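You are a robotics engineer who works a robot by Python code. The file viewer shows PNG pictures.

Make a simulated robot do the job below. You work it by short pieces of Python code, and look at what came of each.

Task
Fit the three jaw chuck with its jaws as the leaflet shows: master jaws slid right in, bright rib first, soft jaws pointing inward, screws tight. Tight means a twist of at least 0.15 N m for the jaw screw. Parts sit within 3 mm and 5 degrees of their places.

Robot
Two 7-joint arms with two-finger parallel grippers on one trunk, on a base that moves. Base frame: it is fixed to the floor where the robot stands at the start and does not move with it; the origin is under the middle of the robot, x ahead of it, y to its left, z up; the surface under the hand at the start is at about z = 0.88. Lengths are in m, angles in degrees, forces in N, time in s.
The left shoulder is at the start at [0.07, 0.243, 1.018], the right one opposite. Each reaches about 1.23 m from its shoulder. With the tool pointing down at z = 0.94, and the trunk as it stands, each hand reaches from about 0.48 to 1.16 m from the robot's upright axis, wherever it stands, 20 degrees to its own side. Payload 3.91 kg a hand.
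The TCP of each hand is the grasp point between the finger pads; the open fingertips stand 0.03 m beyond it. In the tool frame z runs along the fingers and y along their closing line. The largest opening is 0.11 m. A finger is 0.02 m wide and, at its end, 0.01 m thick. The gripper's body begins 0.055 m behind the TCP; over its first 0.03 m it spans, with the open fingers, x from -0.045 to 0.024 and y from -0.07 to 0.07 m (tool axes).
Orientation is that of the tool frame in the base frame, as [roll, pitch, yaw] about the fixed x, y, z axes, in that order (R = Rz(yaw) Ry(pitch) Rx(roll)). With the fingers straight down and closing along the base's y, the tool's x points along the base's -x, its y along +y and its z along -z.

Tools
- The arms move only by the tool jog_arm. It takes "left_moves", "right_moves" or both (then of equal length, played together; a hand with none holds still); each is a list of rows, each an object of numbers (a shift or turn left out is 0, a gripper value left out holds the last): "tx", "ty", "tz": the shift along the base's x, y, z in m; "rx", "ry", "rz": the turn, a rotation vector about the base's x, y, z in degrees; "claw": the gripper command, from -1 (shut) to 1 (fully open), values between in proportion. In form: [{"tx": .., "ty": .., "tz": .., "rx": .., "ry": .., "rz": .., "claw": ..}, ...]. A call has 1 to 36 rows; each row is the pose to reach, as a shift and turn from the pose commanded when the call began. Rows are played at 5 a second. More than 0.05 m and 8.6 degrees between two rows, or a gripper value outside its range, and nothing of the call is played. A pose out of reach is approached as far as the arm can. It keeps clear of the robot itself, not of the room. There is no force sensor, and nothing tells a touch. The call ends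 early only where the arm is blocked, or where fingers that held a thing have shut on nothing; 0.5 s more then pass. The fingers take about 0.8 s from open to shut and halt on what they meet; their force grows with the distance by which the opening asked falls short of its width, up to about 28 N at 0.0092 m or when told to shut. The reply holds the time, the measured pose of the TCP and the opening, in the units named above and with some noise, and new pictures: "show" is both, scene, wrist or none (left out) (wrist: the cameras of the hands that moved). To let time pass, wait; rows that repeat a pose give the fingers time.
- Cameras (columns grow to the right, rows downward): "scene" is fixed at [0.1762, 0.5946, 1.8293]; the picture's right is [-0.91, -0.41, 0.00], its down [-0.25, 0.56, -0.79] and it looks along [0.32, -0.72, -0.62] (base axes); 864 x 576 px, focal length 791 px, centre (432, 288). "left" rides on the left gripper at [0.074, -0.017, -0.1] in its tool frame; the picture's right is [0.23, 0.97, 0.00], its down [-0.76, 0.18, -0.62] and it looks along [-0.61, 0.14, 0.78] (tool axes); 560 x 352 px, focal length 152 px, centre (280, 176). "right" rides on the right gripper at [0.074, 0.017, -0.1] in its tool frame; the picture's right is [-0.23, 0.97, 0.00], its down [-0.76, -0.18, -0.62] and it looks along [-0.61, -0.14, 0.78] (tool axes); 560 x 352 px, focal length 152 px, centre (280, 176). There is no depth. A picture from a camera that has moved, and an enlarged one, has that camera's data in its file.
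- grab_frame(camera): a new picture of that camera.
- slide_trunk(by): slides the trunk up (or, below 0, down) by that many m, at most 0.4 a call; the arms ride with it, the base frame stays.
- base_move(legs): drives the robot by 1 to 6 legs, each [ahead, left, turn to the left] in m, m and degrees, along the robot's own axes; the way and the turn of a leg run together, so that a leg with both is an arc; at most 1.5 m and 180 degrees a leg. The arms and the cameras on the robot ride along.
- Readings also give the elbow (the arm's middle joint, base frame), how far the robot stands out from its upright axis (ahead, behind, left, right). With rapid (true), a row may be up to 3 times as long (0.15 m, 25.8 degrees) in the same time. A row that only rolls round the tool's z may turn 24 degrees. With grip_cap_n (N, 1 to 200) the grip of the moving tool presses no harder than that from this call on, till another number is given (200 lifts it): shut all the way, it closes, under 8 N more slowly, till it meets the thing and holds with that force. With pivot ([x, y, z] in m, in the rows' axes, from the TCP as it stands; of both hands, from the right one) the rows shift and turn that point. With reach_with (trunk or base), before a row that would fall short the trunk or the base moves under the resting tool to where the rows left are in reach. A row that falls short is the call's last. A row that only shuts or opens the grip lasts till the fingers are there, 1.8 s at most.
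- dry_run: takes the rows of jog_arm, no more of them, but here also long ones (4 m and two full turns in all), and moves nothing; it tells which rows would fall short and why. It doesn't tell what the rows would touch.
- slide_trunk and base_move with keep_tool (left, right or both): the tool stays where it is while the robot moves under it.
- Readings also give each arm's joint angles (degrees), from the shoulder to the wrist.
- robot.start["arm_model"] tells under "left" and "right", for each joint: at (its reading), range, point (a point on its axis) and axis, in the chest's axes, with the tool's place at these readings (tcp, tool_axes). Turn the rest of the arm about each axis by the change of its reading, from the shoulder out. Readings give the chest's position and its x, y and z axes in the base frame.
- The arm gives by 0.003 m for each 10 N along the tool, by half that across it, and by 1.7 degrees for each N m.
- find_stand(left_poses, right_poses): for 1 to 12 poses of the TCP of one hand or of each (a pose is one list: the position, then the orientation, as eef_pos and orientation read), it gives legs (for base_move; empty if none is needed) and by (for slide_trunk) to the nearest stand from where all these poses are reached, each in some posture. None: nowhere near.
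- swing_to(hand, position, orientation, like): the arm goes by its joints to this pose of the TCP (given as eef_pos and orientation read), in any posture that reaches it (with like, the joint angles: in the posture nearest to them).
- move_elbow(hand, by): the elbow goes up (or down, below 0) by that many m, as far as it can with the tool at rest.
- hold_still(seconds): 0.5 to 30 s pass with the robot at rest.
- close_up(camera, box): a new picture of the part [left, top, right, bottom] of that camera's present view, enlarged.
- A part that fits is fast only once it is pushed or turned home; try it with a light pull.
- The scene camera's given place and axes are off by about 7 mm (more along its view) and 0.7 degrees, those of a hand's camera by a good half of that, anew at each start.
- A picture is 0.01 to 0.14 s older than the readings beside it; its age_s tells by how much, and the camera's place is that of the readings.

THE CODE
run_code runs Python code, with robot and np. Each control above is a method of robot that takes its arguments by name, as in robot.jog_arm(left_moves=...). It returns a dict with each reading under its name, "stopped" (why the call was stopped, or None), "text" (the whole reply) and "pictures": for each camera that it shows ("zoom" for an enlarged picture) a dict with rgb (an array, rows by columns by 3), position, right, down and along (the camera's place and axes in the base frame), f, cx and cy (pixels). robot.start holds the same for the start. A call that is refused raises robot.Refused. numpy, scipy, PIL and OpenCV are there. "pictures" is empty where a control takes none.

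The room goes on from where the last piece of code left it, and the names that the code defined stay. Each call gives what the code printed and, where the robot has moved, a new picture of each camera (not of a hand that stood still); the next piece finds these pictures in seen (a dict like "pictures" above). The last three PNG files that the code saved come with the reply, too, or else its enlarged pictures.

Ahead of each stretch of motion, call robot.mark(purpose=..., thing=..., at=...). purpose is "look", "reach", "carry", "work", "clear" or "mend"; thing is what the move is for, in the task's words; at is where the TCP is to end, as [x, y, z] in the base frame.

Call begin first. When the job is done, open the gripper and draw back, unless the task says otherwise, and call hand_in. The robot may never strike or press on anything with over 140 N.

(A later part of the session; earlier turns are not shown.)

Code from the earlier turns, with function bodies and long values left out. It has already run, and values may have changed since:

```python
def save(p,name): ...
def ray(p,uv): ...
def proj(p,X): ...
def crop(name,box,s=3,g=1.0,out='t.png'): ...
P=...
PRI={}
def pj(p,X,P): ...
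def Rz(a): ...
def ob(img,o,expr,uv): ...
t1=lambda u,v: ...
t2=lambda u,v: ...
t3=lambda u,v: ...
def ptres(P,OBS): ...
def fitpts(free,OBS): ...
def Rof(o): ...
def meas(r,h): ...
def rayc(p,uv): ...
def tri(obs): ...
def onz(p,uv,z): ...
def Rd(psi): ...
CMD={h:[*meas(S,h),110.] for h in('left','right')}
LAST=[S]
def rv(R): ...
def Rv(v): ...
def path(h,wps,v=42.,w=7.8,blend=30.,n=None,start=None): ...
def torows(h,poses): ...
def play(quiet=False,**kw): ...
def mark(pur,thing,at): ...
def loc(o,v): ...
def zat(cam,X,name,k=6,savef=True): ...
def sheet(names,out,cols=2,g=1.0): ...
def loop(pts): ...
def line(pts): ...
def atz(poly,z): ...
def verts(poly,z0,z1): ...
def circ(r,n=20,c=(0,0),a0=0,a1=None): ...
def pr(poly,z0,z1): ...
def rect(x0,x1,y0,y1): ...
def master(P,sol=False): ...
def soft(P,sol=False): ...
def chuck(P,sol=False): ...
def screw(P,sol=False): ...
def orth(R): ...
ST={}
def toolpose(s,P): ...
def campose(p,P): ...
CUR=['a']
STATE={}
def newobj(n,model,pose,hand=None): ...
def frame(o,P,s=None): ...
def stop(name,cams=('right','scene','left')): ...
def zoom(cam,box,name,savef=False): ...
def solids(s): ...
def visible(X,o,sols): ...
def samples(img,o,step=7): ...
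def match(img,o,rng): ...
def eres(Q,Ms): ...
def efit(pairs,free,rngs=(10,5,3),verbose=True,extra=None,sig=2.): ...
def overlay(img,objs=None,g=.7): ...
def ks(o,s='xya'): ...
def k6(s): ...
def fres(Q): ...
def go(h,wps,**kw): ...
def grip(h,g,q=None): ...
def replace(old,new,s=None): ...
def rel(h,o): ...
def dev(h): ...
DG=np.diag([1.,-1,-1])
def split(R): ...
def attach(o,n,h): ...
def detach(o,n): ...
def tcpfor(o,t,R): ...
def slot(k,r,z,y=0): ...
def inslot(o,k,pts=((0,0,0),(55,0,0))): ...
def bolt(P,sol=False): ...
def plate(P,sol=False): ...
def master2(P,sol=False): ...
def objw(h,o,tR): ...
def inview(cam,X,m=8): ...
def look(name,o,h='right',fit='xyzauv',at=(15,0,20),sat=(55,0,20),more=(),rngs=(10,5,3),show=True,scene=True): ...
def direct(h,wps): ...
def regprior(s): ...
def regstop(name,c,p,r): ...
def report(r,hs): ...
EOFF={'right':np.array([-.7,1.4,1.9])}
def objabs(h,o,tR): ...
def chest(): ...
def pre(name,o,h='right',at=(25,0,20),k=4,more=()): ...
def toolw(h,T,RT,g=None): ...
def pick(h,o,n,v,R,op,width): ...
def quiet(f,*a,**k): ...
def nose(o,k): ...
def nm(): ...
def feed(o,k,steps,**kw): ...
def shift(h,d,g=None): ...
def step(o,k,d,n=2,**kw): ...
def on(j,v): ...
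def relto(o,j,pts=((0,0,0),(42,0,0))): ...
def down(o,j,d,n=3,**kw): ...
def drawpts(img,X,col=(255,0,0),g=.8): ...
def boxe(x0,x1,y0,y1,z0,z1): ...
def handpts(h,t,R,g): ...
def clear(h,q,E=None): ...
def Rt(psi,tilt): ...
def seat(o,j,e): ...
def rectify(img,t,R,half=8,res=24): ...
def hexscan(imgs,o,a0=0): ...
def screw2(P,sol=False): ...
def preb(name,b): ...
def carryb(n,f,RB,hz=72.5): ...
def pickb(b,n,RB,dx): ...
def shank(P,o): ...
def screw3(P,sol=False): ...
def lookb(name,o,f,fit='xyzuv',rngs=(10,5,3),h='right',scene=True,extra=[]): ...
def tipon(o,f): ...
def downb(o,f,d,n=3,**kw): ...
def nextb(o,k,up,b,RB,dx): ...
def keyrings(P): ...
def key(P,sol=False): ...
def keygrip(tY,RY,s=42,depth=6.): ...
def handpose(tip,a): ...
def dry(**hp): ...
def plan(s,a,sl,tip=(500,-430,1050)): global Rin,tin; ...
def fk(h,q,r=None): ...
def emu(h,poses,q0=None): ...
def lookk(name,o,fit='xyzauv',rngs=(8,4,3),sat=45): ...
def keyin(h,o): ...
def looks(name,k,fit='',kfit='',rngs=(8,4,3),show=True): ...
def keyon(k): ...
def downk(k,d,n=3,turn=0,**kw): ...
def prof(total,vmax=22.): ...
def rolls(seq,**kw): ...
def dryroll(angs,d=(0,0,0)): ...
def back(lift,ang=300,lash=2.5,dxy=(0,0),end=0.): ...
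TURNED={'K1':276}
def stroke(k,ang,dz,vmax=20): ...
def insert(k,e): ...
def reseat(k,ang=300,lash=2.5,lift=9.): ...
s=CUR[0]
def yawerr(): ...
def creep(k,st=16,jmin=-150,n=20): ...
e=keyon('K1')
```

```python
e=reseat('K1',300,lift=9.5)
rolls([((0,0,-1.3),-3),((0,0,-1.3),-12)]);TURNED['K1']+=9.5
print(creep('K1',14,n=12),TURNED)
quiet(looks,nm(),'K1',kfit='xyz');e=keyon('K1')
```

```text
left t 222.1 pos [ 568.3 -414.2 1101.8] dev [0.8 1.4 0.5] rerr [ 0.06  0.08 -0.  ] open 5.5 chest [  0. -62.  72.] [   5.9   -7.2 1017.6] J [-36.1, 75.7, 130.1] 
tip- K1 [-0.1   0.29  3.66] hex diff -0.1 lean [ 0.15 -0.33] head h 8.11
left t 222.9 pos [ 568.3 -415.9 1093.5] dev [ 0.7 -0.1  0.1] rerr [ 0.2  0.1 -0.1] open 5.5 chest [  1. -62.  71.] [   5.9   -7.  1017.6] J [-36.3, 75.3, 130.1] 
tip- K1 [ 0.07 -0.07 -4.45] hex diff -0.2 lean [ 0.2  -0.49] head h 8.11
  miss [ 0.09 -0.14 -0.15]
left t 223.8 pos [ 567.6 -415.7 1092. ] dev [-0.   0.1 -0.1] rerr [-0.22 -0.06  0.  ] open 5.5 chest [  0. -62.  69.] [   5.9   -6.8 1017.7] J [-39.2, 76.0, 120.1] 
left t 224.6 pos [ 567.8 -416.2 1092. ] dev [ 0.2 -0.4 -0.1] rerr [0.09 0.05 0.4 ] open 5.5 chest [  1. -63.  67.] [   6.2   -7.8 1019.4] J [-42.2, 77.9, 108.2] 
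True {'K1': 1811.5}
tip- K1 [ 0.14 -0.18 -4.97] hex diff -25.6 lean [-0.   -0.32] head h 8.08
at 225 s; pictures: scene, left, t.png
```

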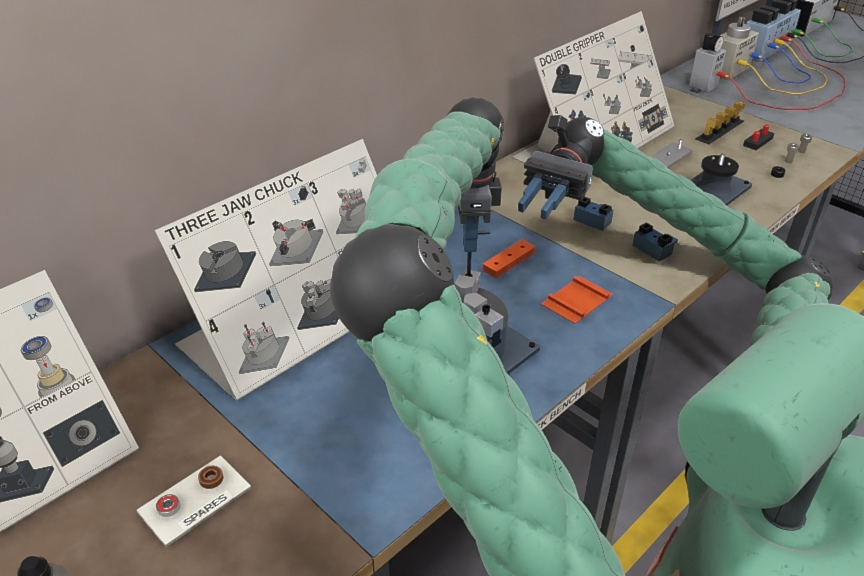

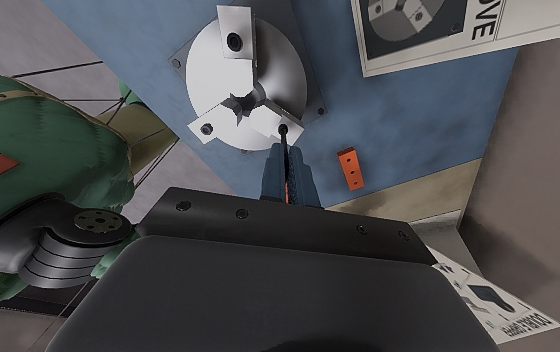

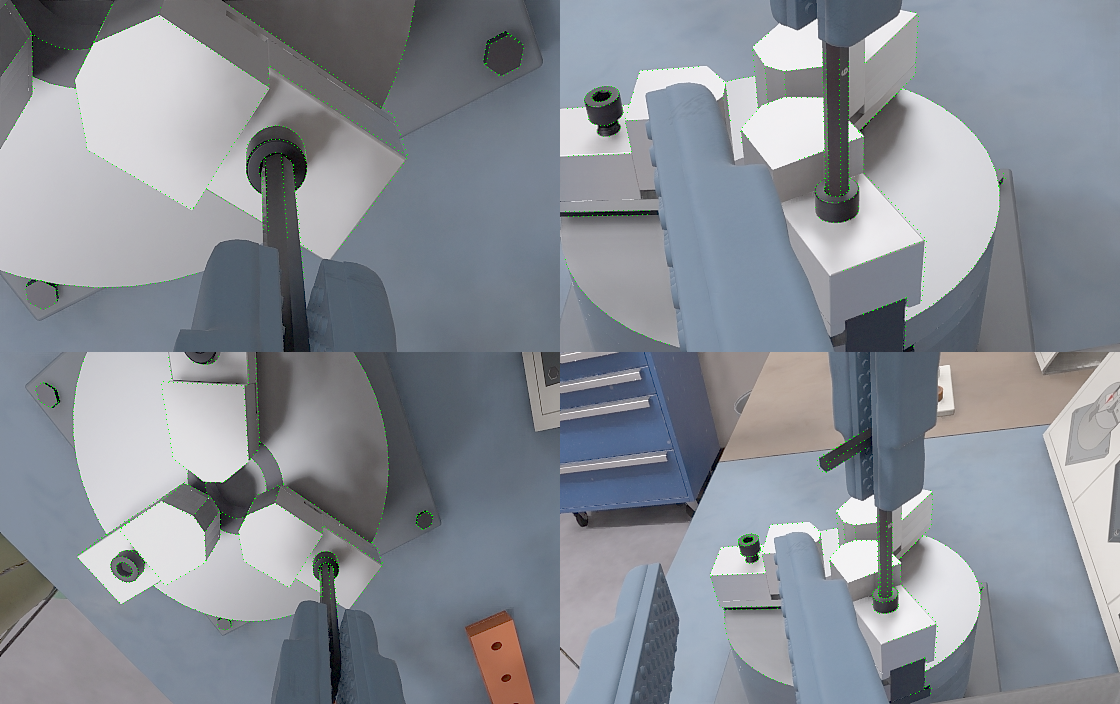

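```python
def tighten(k,st=5,n=6):
    for i in range(n):
        r=rolls([((0,0,0),-st/2),((0,0,0),-st)]);TURNED[k]+=st
        if r['left_opening']>.0058 or yawerr()>.85:return True
    return False
print(tighten('K1'),TURNED)
YL0={k:P[k] for k in ks('YL','xyzauv')}
def twist():
    s=CUR[0];sv={k:P[k] for k in ks('YL','xyzauv')};PRI['YLa']=(180,10)
    zat('right',loc('YL',(10,0,85)),s+'_t',5,0);efit([(s+x,'YL') for x in('_t','_l','_r','_rc')],ks('YL','xyzauv'),(8,4,3));out=P['YLa']-180;P.update(sv);return out
quiet(looks,nm(),'K1',kfit='xyz');e=keyon('K1');print(twist())
```

```text
left t 225.2 pos [ 567.8 -416.2 1092. ] dev [ 0.2 -0.4 -0.1] rerr [0.05 0.13 0.5 ] open 5.5 chest [  0. -60.  68.] [   5.9   -7.9 1019.4] J [-43.3, 78.6, 103.8] 
left t 225.9 pos [ 567.5 -416.2 1092. ] dev [-0.1 -0.4 -0.1] rerr [0.38 0.12 0.7 ] open 5.7 chest [  0. -61.  70.] [   6.    -8.1 1019.4] J [-44.3, 79.1, 99.5] 
left t 226.6 pos [ 567.8 -416.2 1092. ] dev [ 0.2 -0.4 -0.1] rerr [0.32 0.38 0.3 ] open 6.0 chest [  0. -60.  70.] [   5.9   -8.1 1019.4] J [-45.2, 80.0, 94.8] 
True {'K1': 1826.5}
tip- K1 [-0.22  0.31 -4.99] hex diff 19.4 lean [ 0.31 -0.63] head h 8.09
YLx=0.21±0.16, YLy=0.32±0.17, YLz=91.93±0.28, YLa=184.74±0.84, YLu=0.16±0.26, YLv=0.20±0.22
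[('p58_t', 'YL', 91, 0.2), ('p58_l', 'YL', 47, 0.28), ('p58_r', 'YL', 72, 0.31), ('p58_rc', 'YL', 78, 0.17)]
4.739249867511944
at 227 s; pictures: scene, left, t.png
```

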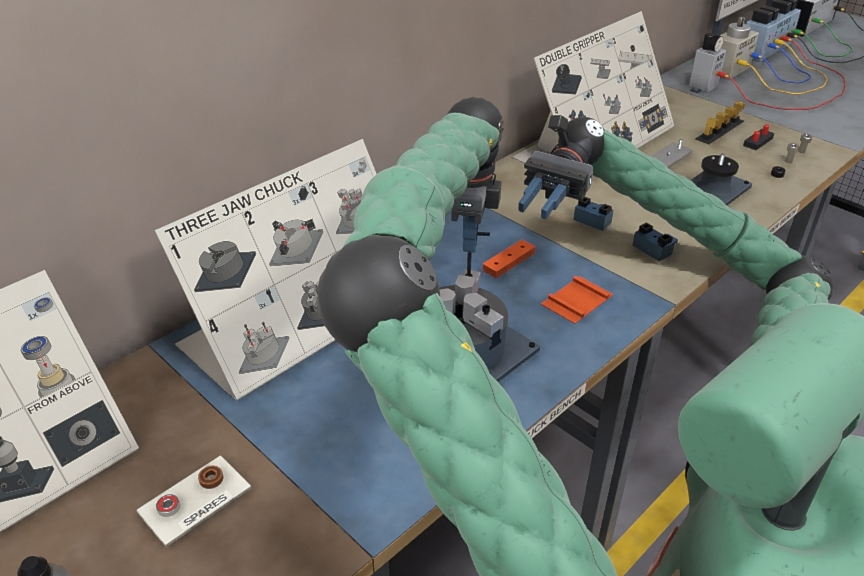

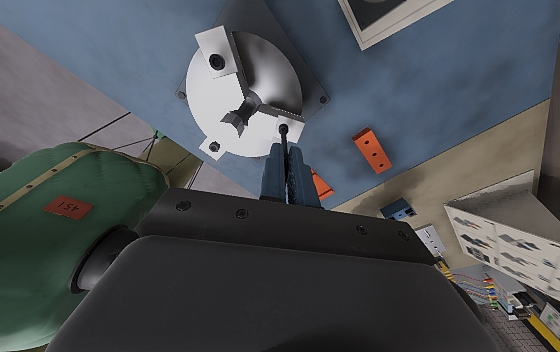

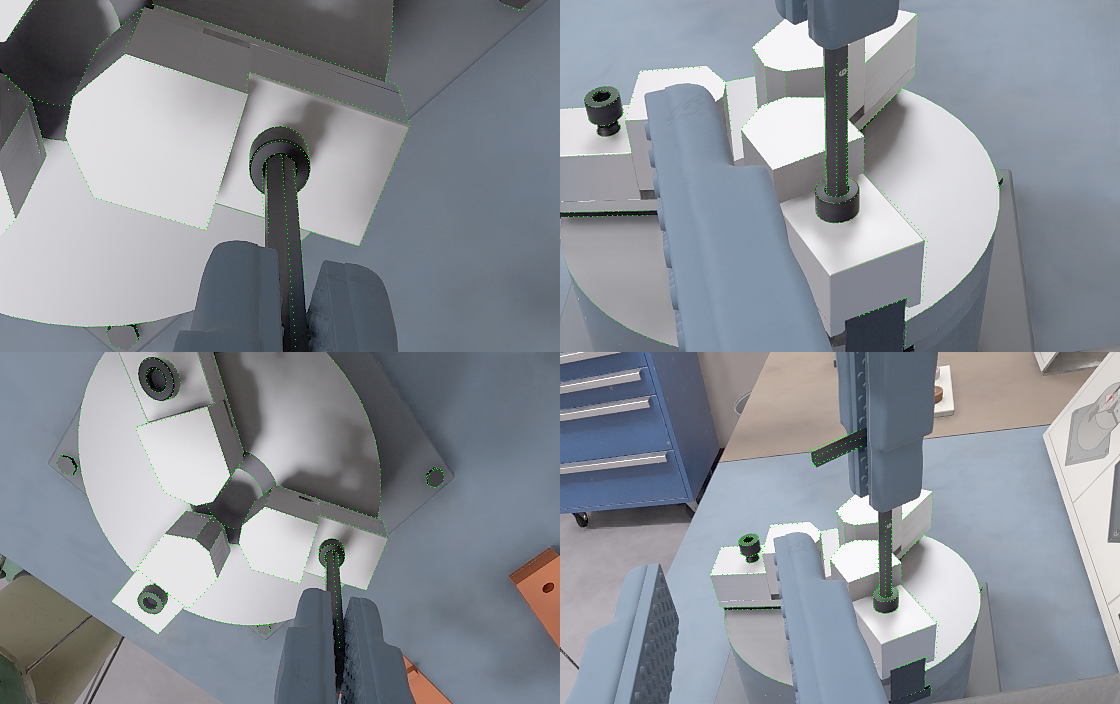

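```python
r=rolls([((0,0,0),4),((0,0,0),7.)])
quiet(looks,nm(),'K1');print(quiet(twist),yawerr())
assert r['left_opening']<.0057 and yawerr()<.3
def tonext(k,psi):
    T,RT=objabs('left','YL',(loc(k,(0,0,4.5)),Rz(psi+180)));RT=Rz(psi-split(CMD['left'][1]@DG)[0])@CMD['left'][1];T=loc(k,(0,0,4.5))-RT@np.array([P['YL'+a] for a in'xyz'])-EOFF['left'];c=CMD['left'][0]
    mark('carry','hex key',T-[0,0,9]);z=T[2]+16
    q=path('left',[(c+[0,0,9],),([c[0],c[1],z],),([T[0],T[1],z],RT),(T,RT)],v=16,blend=10);dry(left=q);print(clear('left',q).min());play(left=q)
EOFF['left']=np.array([-2.6,.8,.6])
tonext('K2',39)
E=looks('Q','K2','xyzauv','xyz');e=keyon('K2');keyin('left','YL');rel('left','K2');print(LAST[0]['text'])
dryroll(-300*prof(300),(0,0,-10))
```

```text
left t 227.3 pos [ 567.7 -416.2 1094. ] dev [ 0.1 -0.4  1.9] rerr [ 0.   0.  -0.1] open 5.5 chest [  1. -62.  69.] [   6.1   -8.  1019.3] J [-44.1, 78.9, 100.8] 
0.9193667070445599 -0.10000000000009701
12 every row is in reach
192.0
left t 230.0 pos [ 601.7 -325.8 1109.3] dev [-0.2  0.1  0.7] rerr [0.03 0.28 0.2 ] open 5.5 chest [  1. -64.  66.] [   6.3   -7.7 1019.3] J [-41.0, 76.5, 115.2] 
Qleft_0=0.90±0.15, Qleft_1=-0.20±0.15, Qleft_2=0.21±0.21, Qleft_3=-0.04±0.07, Qleft_4=0.03±0.06, Qleft_5=-0.03±0.06, Qright_0=1.37±0.29, Qright_1=0.76±0.36, Qright_2=0.36±0.36, Qright_3=0.09±0.07, Qright_4=-0.18±0.07, Qright_5=-0.07±0.07, YLx=0.42±0.21, YLy=0.13±0.11, YLz=92.01±0.34, YLa=180.09±0.48, YLu=0.02±0.23, YLv=0.14±0.42, K2x=602.14±0.11, K2y=-325.92±0.12, K2z=1012.10±0.16
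[('Q_l', 'YL', 70, 0.16), ('Q_l', 'c', 104, 0.13), ('Q_l', 'C0', 19, 0.69), ('Q_l', 'F2', 170, 0.3), ('Q_l', 'F3', 42, 0.45), ('Q_l', 'K2', 46, 0.48), ('Q_r', 'YL', 81, 0.17), ('Q_r', 'c', 33, 0.5), ('Q_r', 'F1', 40, 0.13), ('Q_r', 'F2', 107, 0.26), ('Q_r', 'F3', 53, 0.25), ('Q_r', 'K2', 46, 0.27), ('Q_lc', 'YL', 25, 0.09), ('Q_lc', 'c', 70, 0.09), ('Q_lc', 'C0', 26, 0.33), ('Q_lc', 'F2', 76, 0.29), ('Q_lc', 'F3', 65, 0.24), ('Q_lc', 'K2', 46, 0.27), ('Q_rc', 'YL', 57, 0.2), ('Q_rc', 'c', 60, 0.2), ('Q_rc', 'C0', 4, 0.68), ('Q_rc', 'F1', 50, 0.24), ('Q_rc', 'F2', 61, 0.23), ('Q_rc', 'F3', 57, 0.17), ('Q_rc', 'K2', 46, 0.39)]
tip- K2 [0.24 0.62 4.57] hex diff 0.2 lean [ 0.13 -0.14] head h 14.35
key in left tip [ 0.42  0.13 92.01] top [0.19 0.11 0.01] x [-1.     0.002  0.002]
tcp in K2 [ 0.41  0.14 96.58] off [-2.17  1.52  0.48] roff [0.06 0.25 0.04] read-est [-0.67 -0.24  0.62]
time_s: 230.0
left_eef_pos: [0.6017, -0.3258, 1.1093]
left_orientation: [-179.8, 0.2, 39.2]
left_opening: 0.0055
left_joint angles: [135.6, -5.5, -109.1, 84.7, -41.0, 76.5, 115.2]
left_elbow: [0.4521, 0.1562, 1.3916]
right_eef_pos: [0.4897, -0.5338, 1.1063]
right_orientation: [179.6, -81.9, 84.9]
right_opening: 0.0301
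right_joint angles: [-29.3, 73.9, 56.2, 114.4, 160.6, -78.7, 121.6]
right_elbow: [0.0293, -0.7708, 0.9057]
left joints allow a turn about the tool's z of: [300.0, -70.0]
trunk travel left (down, up): [-0.463, 0.477]
robot x, y, heading: [0.0004, -0.0005, 0.0]
stands out: [0.672, 0.27, 0.311, 0.854]
chest position: [0.0063, -0.0077, 1.0193]
chest axes: [[1.0, 0.0001, -0.0064], [0.0, 1.0, 0.0066], [0.0064, -0.0066, 1.0]]
16 every row is in reach
at 230 s; pictures: scene, left, t.png
```

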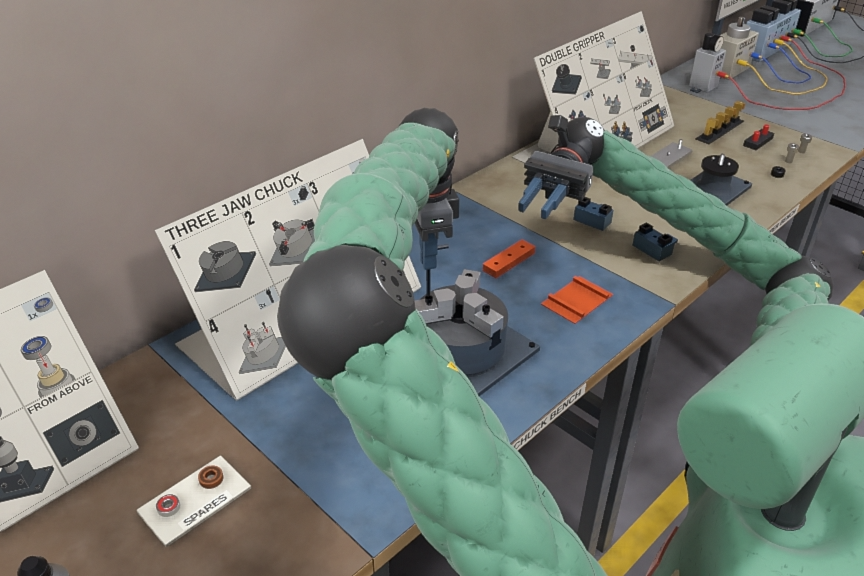

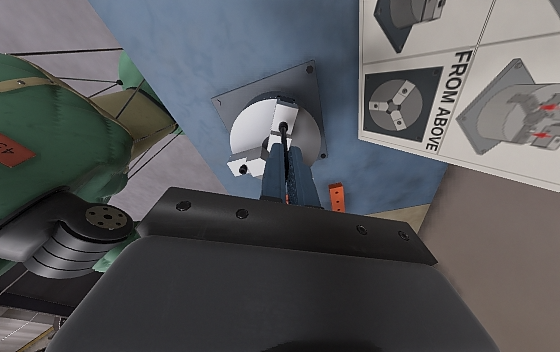

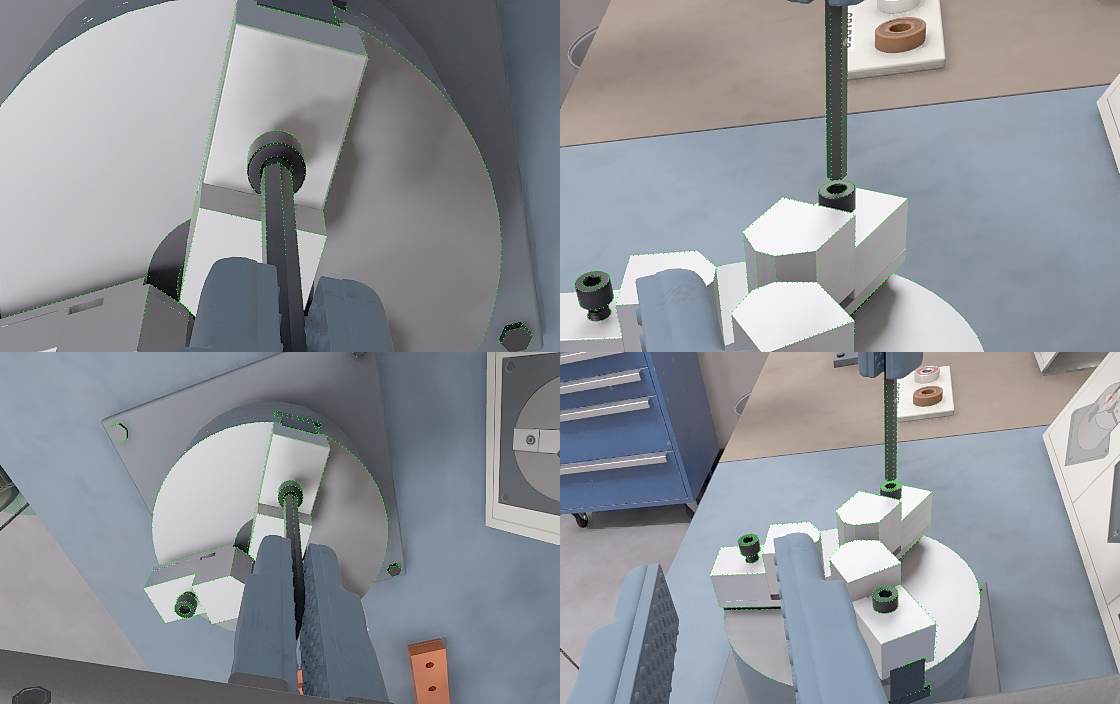

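```python
r=dryroll(np.r_[60*prof(60),60-336*prof(336)]);assert 'every' in r['text']
mark('work','jaw screw',loc('K2',(0,0,88)))
rolls([((0,0,0),60*f) for f in prof(60,16)]);quiet(looks,nm(),'K2');e=insert('K2',keyon('K2'))
e=stroke('K2',336,-2.1,21);assert e[2]<-3.8
assert P['K2z']<1011.3
for i in range(2):
    e=reseat('K2');e=stroke('K2',302.5,-2.,22);assert e[2]<-3.8
```

```text
22 every row is in reach
left t 231.7 pos [ 603.4 -327.3 1107.2] dev [ 1.5 -1.4 -1.4] rerr [-0.02  0.1   0.1 ] open 5.5 chest [  1. -61.  67.] [   6.    -7.8 1019.3] J [-27.0, 70.2, 165.6] 
tip- K2 [0.99 0.49 4.14] hex diff 0.2 lean [ 0.07 -0.19] head h 14.35
left t 232.3 pos [ 601.5 -327.  1106.5] dev [ 0.4 -0.7  0.7] rerr [-0.02  0.1   0.  ] open 5.5 chest [  0. -60.  66.] [   5.9   -7.8 1019.3] J [-27.0, 70.0, 165.7] 
tip- K2 [-0.68 -0.44  1.84] hex diff 0.1 lean [ 0.04 -0.19] head h 14.35
  miss [-0.88 -0.54  0.54]
left t 233.1 pos [ 602.3 -326.1 1100.5] dev [ 0.6 -0.2  0.9] rerr [-0.03  0.2   0.  ] open 5.5 chest [  0. -60.  67.] [   5.9   -7.8 1019.3] J [-27.2, 69.6, 165.7] 
tip- K2 [-0.   -0.05 -4.03] hex diff 0.1 lean [ 0.13 -0.22] head h 14.35
  miss [0.17 0.06 0.27]
left t 237.3 pos [ 602.6 -325.2 1100. ] dev [0.9 0.7 2.5] rerr [ 0.31  0.08 -0.1 ] open 5.5 chest [  1. -71.  61.] [   7.6   -6.6 1018.7] J [-73.1, 100.9, -144.7] 
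tip- K2 [-0.25  0.21 -4.89] hex diff -2.5 lean [ 0.22 -0.39] head h 13.23
  turned 333.5 z vs predicted 0.04
left t 241.7 pos [ 602.  -325.9 1106.7] dev [0.3 0.  0.2] rerr [-0.09  0.04  0.2 ] open 5.5 chest [  1. -60.  66.] [   5.8   -6.7 1018.8] J [-26.5, 69.8, 131.9] 
tip- K2 [-0.89 -0.36  3.91] hex diff 0.3 lean [ 0.01 -0.07] head h 13.23
left t 242.4 pos [ 601.  -324.8 1104.5] dev [-1.4  0.9  0.6] rerr [0.  0.  0.1] open 5.5 chest [  0. -61.  67.] [   5.9   -6.8 1018.8] J [-26.6, 69.6, 131.8] 
tip- K2 [ 0.49 -0.16  0.98] hex diff 0.2 lean [ 0.   -0.15] head h 13.23
  miss [ 0.66 -0.08 -0.32]
left t 243.2 pos [ 602.3 -326.2 1100.1] dev [ 0.3 -0.7  1.5] rerr [0. 0. 0.] open 5.5 chest [  1. -60.  66.] [   5.8   -6.7 1018.8] J [-26.8, 69.3, 131.9] 
tip- K2 [-0.08  0.08 -3.62] hex diff 0.2 lean [-0.02 -0.25] head h 13.23
  miss [-0.2   0.11  0.68]
left t 247.1 pos [ 602.6 -325.8 1096.4] dev [ 0.6 -0.3 -0.2] rerr [-0.   -0.36  0.1 ] open 5.5 chest [  1. -69.  61.] [   6.4   -6.3 1017.8] J [-73.5, 100.5, -144.4] 
tip- K2 [-0.1   0.3  -4.81] hex diff -2.5 lean [-0.26 -0.08] head h 12.21
  turned 633.5 z vs predicted 0.02
left t 251.4 pos [ 602.9 -325.1 1107.2] dev [0.9 0.4 1.6] rerr [0.17 0.14 0.3 ] open 5.5 chest [  1. -60.  67.] [   6.7   -6.5 1017.6] J [-26.6, 69.9, 132.1] 
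tip- K2 [-0.32  0.03  4.14] hex diff 0.3 lean [ 0.05 -0.24] head h 12.21
left t 252.1 pos [ 603.  -325.8 1102. ] dev [ 0.8 -0.2  4.8] rerr [-0.18  0.08  0.2 ] open 5.5 chest [ -1. -53.  64.] [   6.2   -5.9 1018.1] J [-26.8, 69.2, 132.1] 
tip- K2 [-0.65 -0.97 -0.17] hex diff 0.1 lean [0.02 0.09] head h 12.21
  miss [-0.57 -0.97  4.13]
BLOCKED
left t 252.9 pos [ 602.6 -325.3 1103.6] dev [0.4 0.3 0.4] rerr [0.17 0.14 0.1 ] open 5.5 chest [  1. -60.  67.] [   5.    -6.8 1017. ] J [-26.8, 69.7, 132.0] 
tip- K2 [ 0.   -0.04  0.97] hex diff 0.1 lean [ 0.04 -0.26] head h 12.21
  miss [ 0.65  0.93 -4.86]
left t 253.7 pos [ 602.7 -325.9 1101.8] dev [ 0.5 -0.3  3.9] rerr [0.08 0.18 0.2 ] open 5.5 chest [  1. -54.  64.] [   6.6   -6.1 1016.9] J [-26.8, 69.6, 132.0] 
tip- K2 [-0.59  0.05 -0.26] hex diff 0.1 lean [ 0.11 -0.25] head h 12.21
  miss [-0.6   0.08  4.04]
BLOCKED
left t 254.6 pos [ 603. -326. 1104.] dev [ 0.8 -0.4  0.1] rerr [-0.01  0.22  0.1 ] open 5.5 chest [  0. -60.  66.] [   6.7   -6.6 1016.8] J [-26.8, 69.8, 132.1] 
tip- K2 [-0.69 -0.26  1.82] hex diff 0.1 lean [ 0.05 -0.19] head h 12.21
  miss [-0.1  -0.3  -3.92]
left t 255.4 pos [ 603.  -326.1 1098.1] dev [ 0.2 -0.7  0.3] rerr [ 0.05 -0.13  0.1 ] open 5.5 chest [  1. -62.  67.] [   6.9   -6.8 1016.8] J [-27.0, 69.1, 132.2] 
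tip- K2 [ 0.12  0.23 -4.07] hex diff 0.1 lean [-0.12 -0.2 ] head h 12.21
  miss [0.3  0.29 0.23]
left t 259.3 pos [ 603.1 -324.3 1096.8] dev [0.3 1.1 1. ] rerr [ 0.44  0.05 -0.1 ] open 5.5 chest [  1. -69.  62.] [   7.1   -6.6 1017.6] J [-73.4, 101.0, -144.8] 
tip- K2 [-0.11  0.32 -4.7 ] hex diff -2.5 lean [ 0.11 -0.5 ] head h 11.19
  turned 933.5 z vs predicted 0.03
at 259 s; pictures: scene, left, t.png
```

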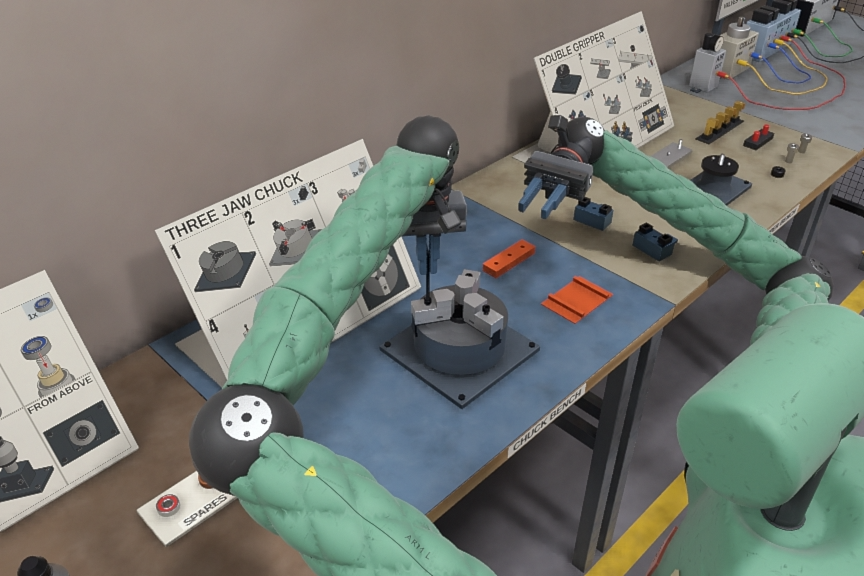

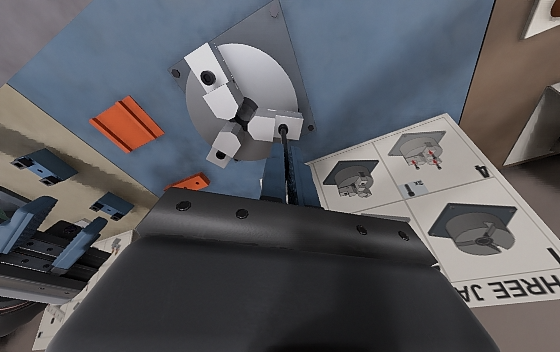

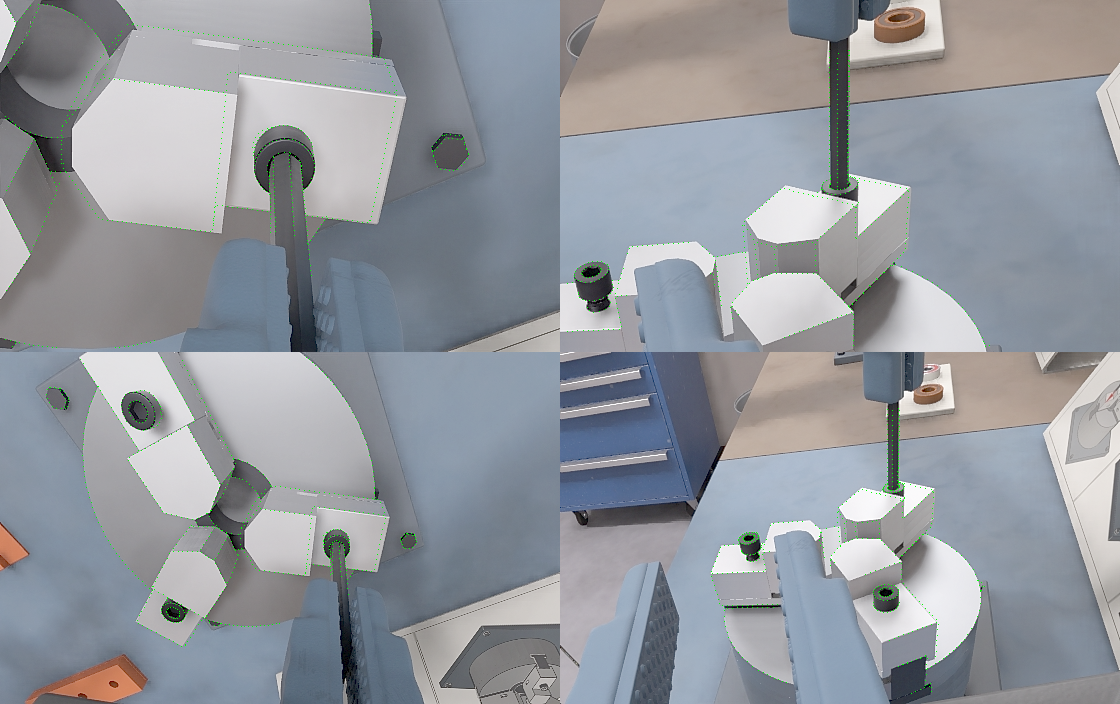

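```python
prev=None
for s in ST:
    if s.endswith('left') and 'YL' in STATE[s[:-4]]:
        t,R=frame('YL',P,s[:-4]);c=ST[s]['cmd'];k='K1' if t[1]<-380 else 'K2';K=loc(k,(0,0,0));tc=c[0]+c[1]@np.array([P['YL'+a] for a in'xyz'])
        print(s,k,'psi',round(split(c[1]@DG)[0]),'dcmd',None if prev is None else (c[0]-prev).round(2),'cmd-K',(tc-K)[:2].round(2),'tip-K',(t-K)[:2].round(2),'err',(t-tc).round(2));prev=c[0]
```

```text
Mleft K1 psi 39 dcmd None cmd-K [ 2.79 -0.88] tip-K [ 0.21 -0.5 ] err [-2.58  0.38  0.24]
p36left K1 psi 39 dcmd [ 0.   0.5 -7. ] cmd-K [ 2.79 -0.38] tip-K [0.31 0.12] err [-2.48  0.5   0.71]
p37left K1 psi 39 dcmd [ 0.  0. -4.] cmd-K [ 2.79 -0.38] tip-K [0.31 0.37] err [-2.48  0.75  2.5 ]
Nleft K1 psi 123 dcmd [0. 0. 0.] cmd-K [ 2.27 -0.12] tip-K [0.05 0.39] err [-2.22  0.5   1.23]
Oleft K1 psi 66 dcmd [ 0.   0.  11.5] cmd-K [ 2.68 -0.21] tip-K [0.23 0.06] err [-2.44  0.27  0.74]
p38left K1 psi 66 dcmd [  0.    0.1 -10.2] cmd-K [ 2.68 -0.11] tip-K [0.12 0.25] err [-2.56  0.37  1.21]
p39left K1 psi 123 dcmd [ 0.   0.  -2.2] cmd-K [ 2.27 -0.02] tip-K [0.08 0.36] err [-2.18  0.37  1.2 ]
p40left K1 psi 66 dcmd [0.  0.  0.8] cmd-K [ 2.68 -0.11] tip-K [0.45 1.21] err [-2.23  1.32  5.31]
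p41left K1 psi 66 dcmd [0.  0.  5.8] cmd-K [ 2.68 -0.11] tip-K [0.44 0.7 ] err [-2.23  0.81  0.97]
p42left K1 psi 66 dcmd [-0.14 -0.35 -5.72] cmd-K [ 2.53 -0.47] tip-K [0.24 0.13] err [-2.3   0.6   0.77]
p43left K1 psi 123 dcmd [ 0.  0. -2.] cmd-K [ 2.12 -0.37] tip-K [-0.    0.27] err [-2.13  0.64  1.24]
p44left K1 psi 66 dcmd [0. 0. 9.] cmd-K [ 2.53 -0.47] tip-K [ 0.15 -0.11] err [-2.39  0.36  0.93]
p45left K1 psi 66 dcmd [ 0.07  0.24 -8.02] cmd-K [ 2.6  -0.22] tip-K [0.12 0.4 ] err [-2.48  0.62  0.93]
p46left K1 psi 123 dcmd [ 0.  0. -2.] cmd-K [ 2.19 -0.12] tip-K [0.13 0.4 ] err [-2.06  0.53  1.37]
p47left K1 psi 66 dcmd [0. 0. 9.] cmd-K [ 2.6  -0.22] tip-K [0.83 0.93] err [-1.78  1.15  0.07]
p48left K1 psi 66 dcmd [-0.4  -0.53 -7.18] cmd-K [ 2.2  -0.76] tip-K [0.12 0.22] err [-2.08  0.98  1.28]
p49left K1 psi 123 dcmd [ 0.  0. -2.] cmd-K [ 1.79 -0.66] tip-K [-0.01  0.03] err [-1.8   0.69  0.73]
p50left K1 psi 66 dcmd [0. 0. 9.] cmd-K [ 2.2  -0.76] tip-K [-0.68 -0.09] err [-2.88  0.67  1.21]
p51left K1 psi 66 dcmd [ 0.77  0.07 -3.49] cmd-K [ 2.97 -0.68] tip-K [0.95 0.04] err [-2.02  0.73  1.09]
p52left K1 psi 66 dcmd [-0.5  -0.03 -5.49] cmd-K [ 2.47 -0.71] tip-K [0.14 0.11] err [-2.34  0.82  0.64]
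p53left K1 psi -137 dcmd [ 0.   0.  -2.4] cmd-K [ 1.78 -1.22] tip-K [-0.16 -0.05] err [-1.94  1.17  2.22]
p54left K1 psi 111 dcmd [0. 0. 0.] cmd-K [ 2.15 -0.6 ] tip-K [-0.02  0.33] err [-2.17  0.93  1.67]
p55left K1 psi 54 dcmd [0.  0.  9.5] cmd-K [ 2.53 -0.78] tip-K [0.12 0.48] err [-2.41  1.26  0.84]
p56left K1 psi 54 dcmd [ 0.07 -0.22 -7.96] cmd-K [ 2.61 -1.  ] tip-K [0.29 0.12] err [-2.32  1.12  0.69]
p57left K1 psi 28 dcmd [ 0.   0.  -1.3] cmd-K [ 2.68 -1.18] tip-K [ 0.34 -0.12] err [-2.35  1.06  1.44]
p58left K1 psi 13 dcmd [0. 0. 0.] cmd-K [ 2.69 -1.3 ] tip-K [-0.04  0.23] err [-2.73  1.52  1.42]
p59left K1 psi 20 dcmd [0. 0. 0.] cmd-K [ 2.69 -1.24] tip-K [ 0.24 -0.22] err [-2.45  1.03  1.41]
Qleft K2 psi 39 dcmd [34.33 89.96 16.53] cmd-K [ 1.27 -2.07] tip-K [-1.3  -0.46] err [-2.58  1.62  0.48]
p60left K2 psi 99 dcmd [0. 0. 0.] cmd-K [ 0.93 -1.8 ] tip-K [-0.55 -0.59] err [-1.48  1.21  0.04]
p61left K2 psi 99 dcmd [-0.79 -0.39 -2.84] cmd-K [ 0.14 -2.19] tip-K [-2.22 -1.52] err [-2.36  0.67  0.58]
p62left K2 psi 99 dcmd [ 0.51  0.33 -6.14] cmd-K [ 0.65 -1.86] tip-K [-1.54 -1.13] err [-2.19  0.73  0.85]
p63left K2 psi 123 dcmd [ 0.   0.  -2.1] cmd-K [ 0.47 -1.87] tip-K [-1.09 -0.39] err [-1.56  1.48  0.97]
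p64left K2 psi 65 dcmd [0. 0. 9.] cmd-K [ 0.88 -1.97] tip-K [-1.73 -0.96] err [-2.61  1.01  0.77]
p65left K2 psi 65 dcmd [ 0.71  0.29 -2.61] cmd-K [ 1.59 -1.69] tip-K [-0.35 -0.76] err [-1.95  0.93  0.45]
p66left K2 psi 65 dcmd [-0.36  0.12 -5.28] cmd-K [ 1.23 -1.57] tip-K [-0.91 -0.53] err [-2.14  1.04  1.13]
p67left K2 psi 123 dcmd [ 0.  0. -2.] cmd-K [ 0.82 -1.47] tip-K [-0.66 -0.08] err [-1.48  1.39  0.92]
p68left K2 psi 65 dcmd [0. 0. 9.] cmd-K [ 1.23 -1.57] tip-K [-0.88 -0.35] err [-2.11  1.22  0.87]
p69left K2 psi 65 dcmd [ 0.24 -0.02 -8.44] cmd-K [ 1.47 -1.59] tip-K [-1.22 -1.35] err [-2.68  0.24  5.  ]
p70left K2 psi 65 dcmd [0. 0. 6.] cmd-K [ 1.47 -1.59] tip-K [-0.56 -0.42] err [-2.03  1.17  0.14]
p71left K2 psi 65 dcmd [ 0.    0.   -5.27] cmd-K [ 1.47 -1.59] tip-K [-1.16 -0.33] err [-2.63  1.26  4.18]
p72left K2 psi 65 dcmd [0. 0. 6.] cmd-K [ 1.47 -1.59] tip-K [-1.26 -0.63] err [-2.72  0.96  0.26]
p73left K2 psi 65 dcmd [ 0.52  0.19 -6.12] cmd-K [ 1.99 -1.4 ] tip-K [-0.44 -0.15] err [-2.43  1.25  0.49]
p74left K2 psi 123 dcmd [ 0.  0. -2.] cmd-K [ 1.58 -1.3 ] tip-K [-0.11  0.32] err [-1.69  1.62  0.85]
at 259 s; pictures: none, as the robot has not moved
```

```python
def jawfit(name,scene=True):
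    stop(name);E=[]
    if scene:zat('scene',loc('c',(0,0,20)),name+'_c',6,0);E+=[(name+'_c',o) for o in('F1','F2','F3','J2','J3')]
    for i,f in enumerate(('F1','F2','F3')):
        zat('left',loc(f,(30,0,25)),f'{name}_f{i}',4,0);E+=[(f'{name}_f{i}',o) for o in('F1','F2','F3','c','C0')]
    zat('right',loc('c',(0,0,30)),name+'_r',5,0);E+=[(name+'_r',o) for o in('F1','F2','F3','c','J1')]
    efit(E,k6(name+'left_')+k6(name+'right_')+sum([ks(o) for o in('F1','F2','F3','J1','J2','J3')],[]),(10,6,4,3),0)
    for k,a in((1,'1'),(2,'2'),(0,'3')):inslot('F'+a,k);inslot('J'+a,k)
    sheet([overlay(i) for i in(name+'_f0',name+'_f1',name+'_f2',name+'_r')],'t.png')
    if scene:sheet([overlay(name+'_c')],'t2.png',1)
for o in('F2','J2'):P[o+'x']+=1.3;P[o+'y']+=1.05
jawfit('R')
```

```text
F1 in slot 1 [array([80.22, -0.58,  6.96]), array([25.23,  0.47,  6.83])] rot [-0.07 -0.13 -1.1 ]
J1 in slot 1 [array([ 79.94,  -0.16, -22.07]), array([ 24.95,   0.58, -22.07])] rot [ 0.    0.   -0.78]
F2 in slot 2 [array([82.38, -0.41,  6.82]), array([27.39,  0.54,  6.82])] rot [ 0.    0.   -0.99]
J2 in slot 2 [array([ 82.44,  -0.63, -22.11]), array([ 27.46,   0.57, -22.11])] rot [ 0.    0.   -1.25]
F3 in slot 0 [array([79.9 ,  0.25,  6.76]), array([24.9 ,  0.42,  6.8 ])] rot [ 0.06  0.04 -0.18]
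J3 in slot 0 [array([ 79.72,  -0.51, -22.06]), array([ 24.74,   1.05, -22.06])] rot [ 0.    0.   -1.63]
at 259 s; pictures: t.png, t2.png
```

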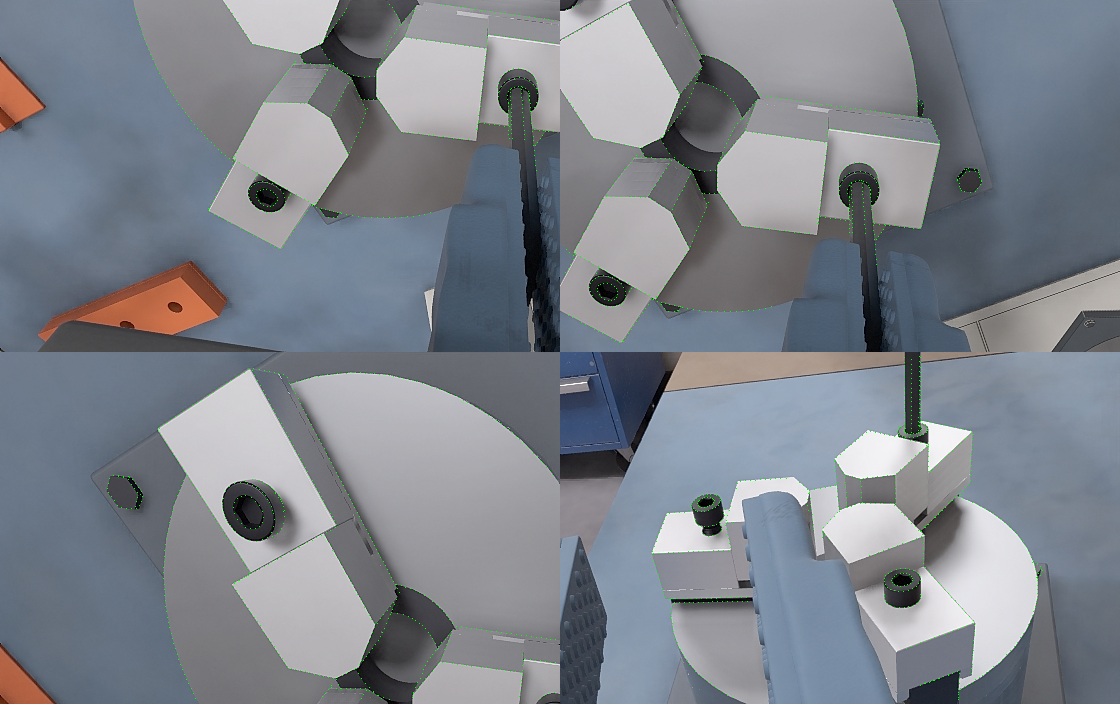

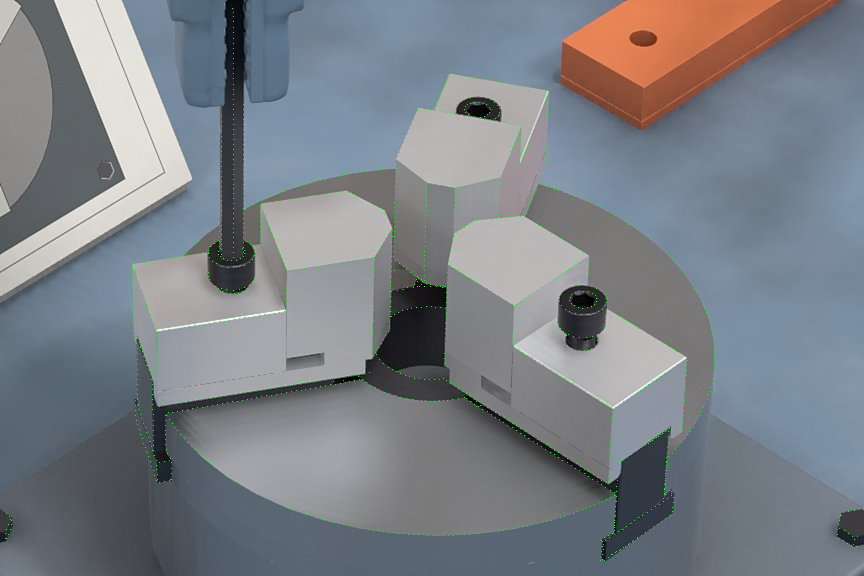

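```python
t,R=slot(0,79.95,-22.06,.1);P.update(J3x=t[0],J3y=t[1],J3a=P['ca']-180.15)
def inward(k):return -frame({'K1':'C1','K2':'C2','K3':'C0'}[k],P)[1][:,0]
def rad(k):return float(np.linalg.norm((loc(k,(0,0,0))-loc('c',(0,0,0)))[:2]))
def looks(name,k,fit='',kfit='',rngs=(8,4,3),show=True):
    stop(name,('left','right'));n=[name+x for x in('_l','_r','_lc','_rc')];X=loc(k,(0,0,3));f='F'+k[1]
    zat('left',X,n[0],6,0);zat('right',X,n[1],6,0);zat('left',(loc('c',(0,0,0))+X)/2,n[2],2.6,0);zat('right',loc('c',(0,0,50)),n[3],3.5,0)
    E=[(i,x) for i in n for x in('YL','c','C0','F1','F2','F3',k)];kfit=kfit or 'xy'
    for a in fit:PRI['YL'+a]=(P['YL'+a],.5)
    for a in kfit:PRI[k+a]=(P[k+a],1.)
    efit(E,k6(name+'left_')+k6(name+'right_')+ks('YL',fit)+ks(k,kfit)+ks(f),rngs)
    if show:sheet([overlay(i,g=.55) for i in n],'t.png')
    return E
_keyon=keyon
def keyon(k):v=_keyon(k);print('   radius',round(rad(k),2));return v
mark('mend','master jaw',CMD['left'][0]+inward('K2')*2.4)
play(left=path('left',[shift('left',inward('K2')*4)],v=1.5,n=4))
for o in('K2','F2','J2'):P[o+'x']+=inward('K2')[0]*2;P[o+'y']+=inward('K2')[1]*2
quiet(looks,nm(),'K2',rngs=(12,8,4,3));e=keyon('K2');rel('left','K2')
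```

```text
left t 260.1 pos [ 600.4 -327.6 1095.9] dev [0.7 0.3 0.1] rerr [ 0.44 -0.31 -0.  ] open 5.5 chest [  1. -70.  62.] [   7.3   -6.6 1017.6] J [-73.4, 100.9, -144.4] 
tip- K2 [-0.49  0.05 -4.77] hex diff -2.5 lean [-0.14 -0.56] head h 11.19
   radius 55.04
tcp in K2 [-0.79 -0.99 87.23] off [-1.28  1.39  0.77] roff [ 0.43 -0.2  -0.16] read-est [-0.57  0.09 -0.28]
at 260 s; pictures: scene, t.png
```

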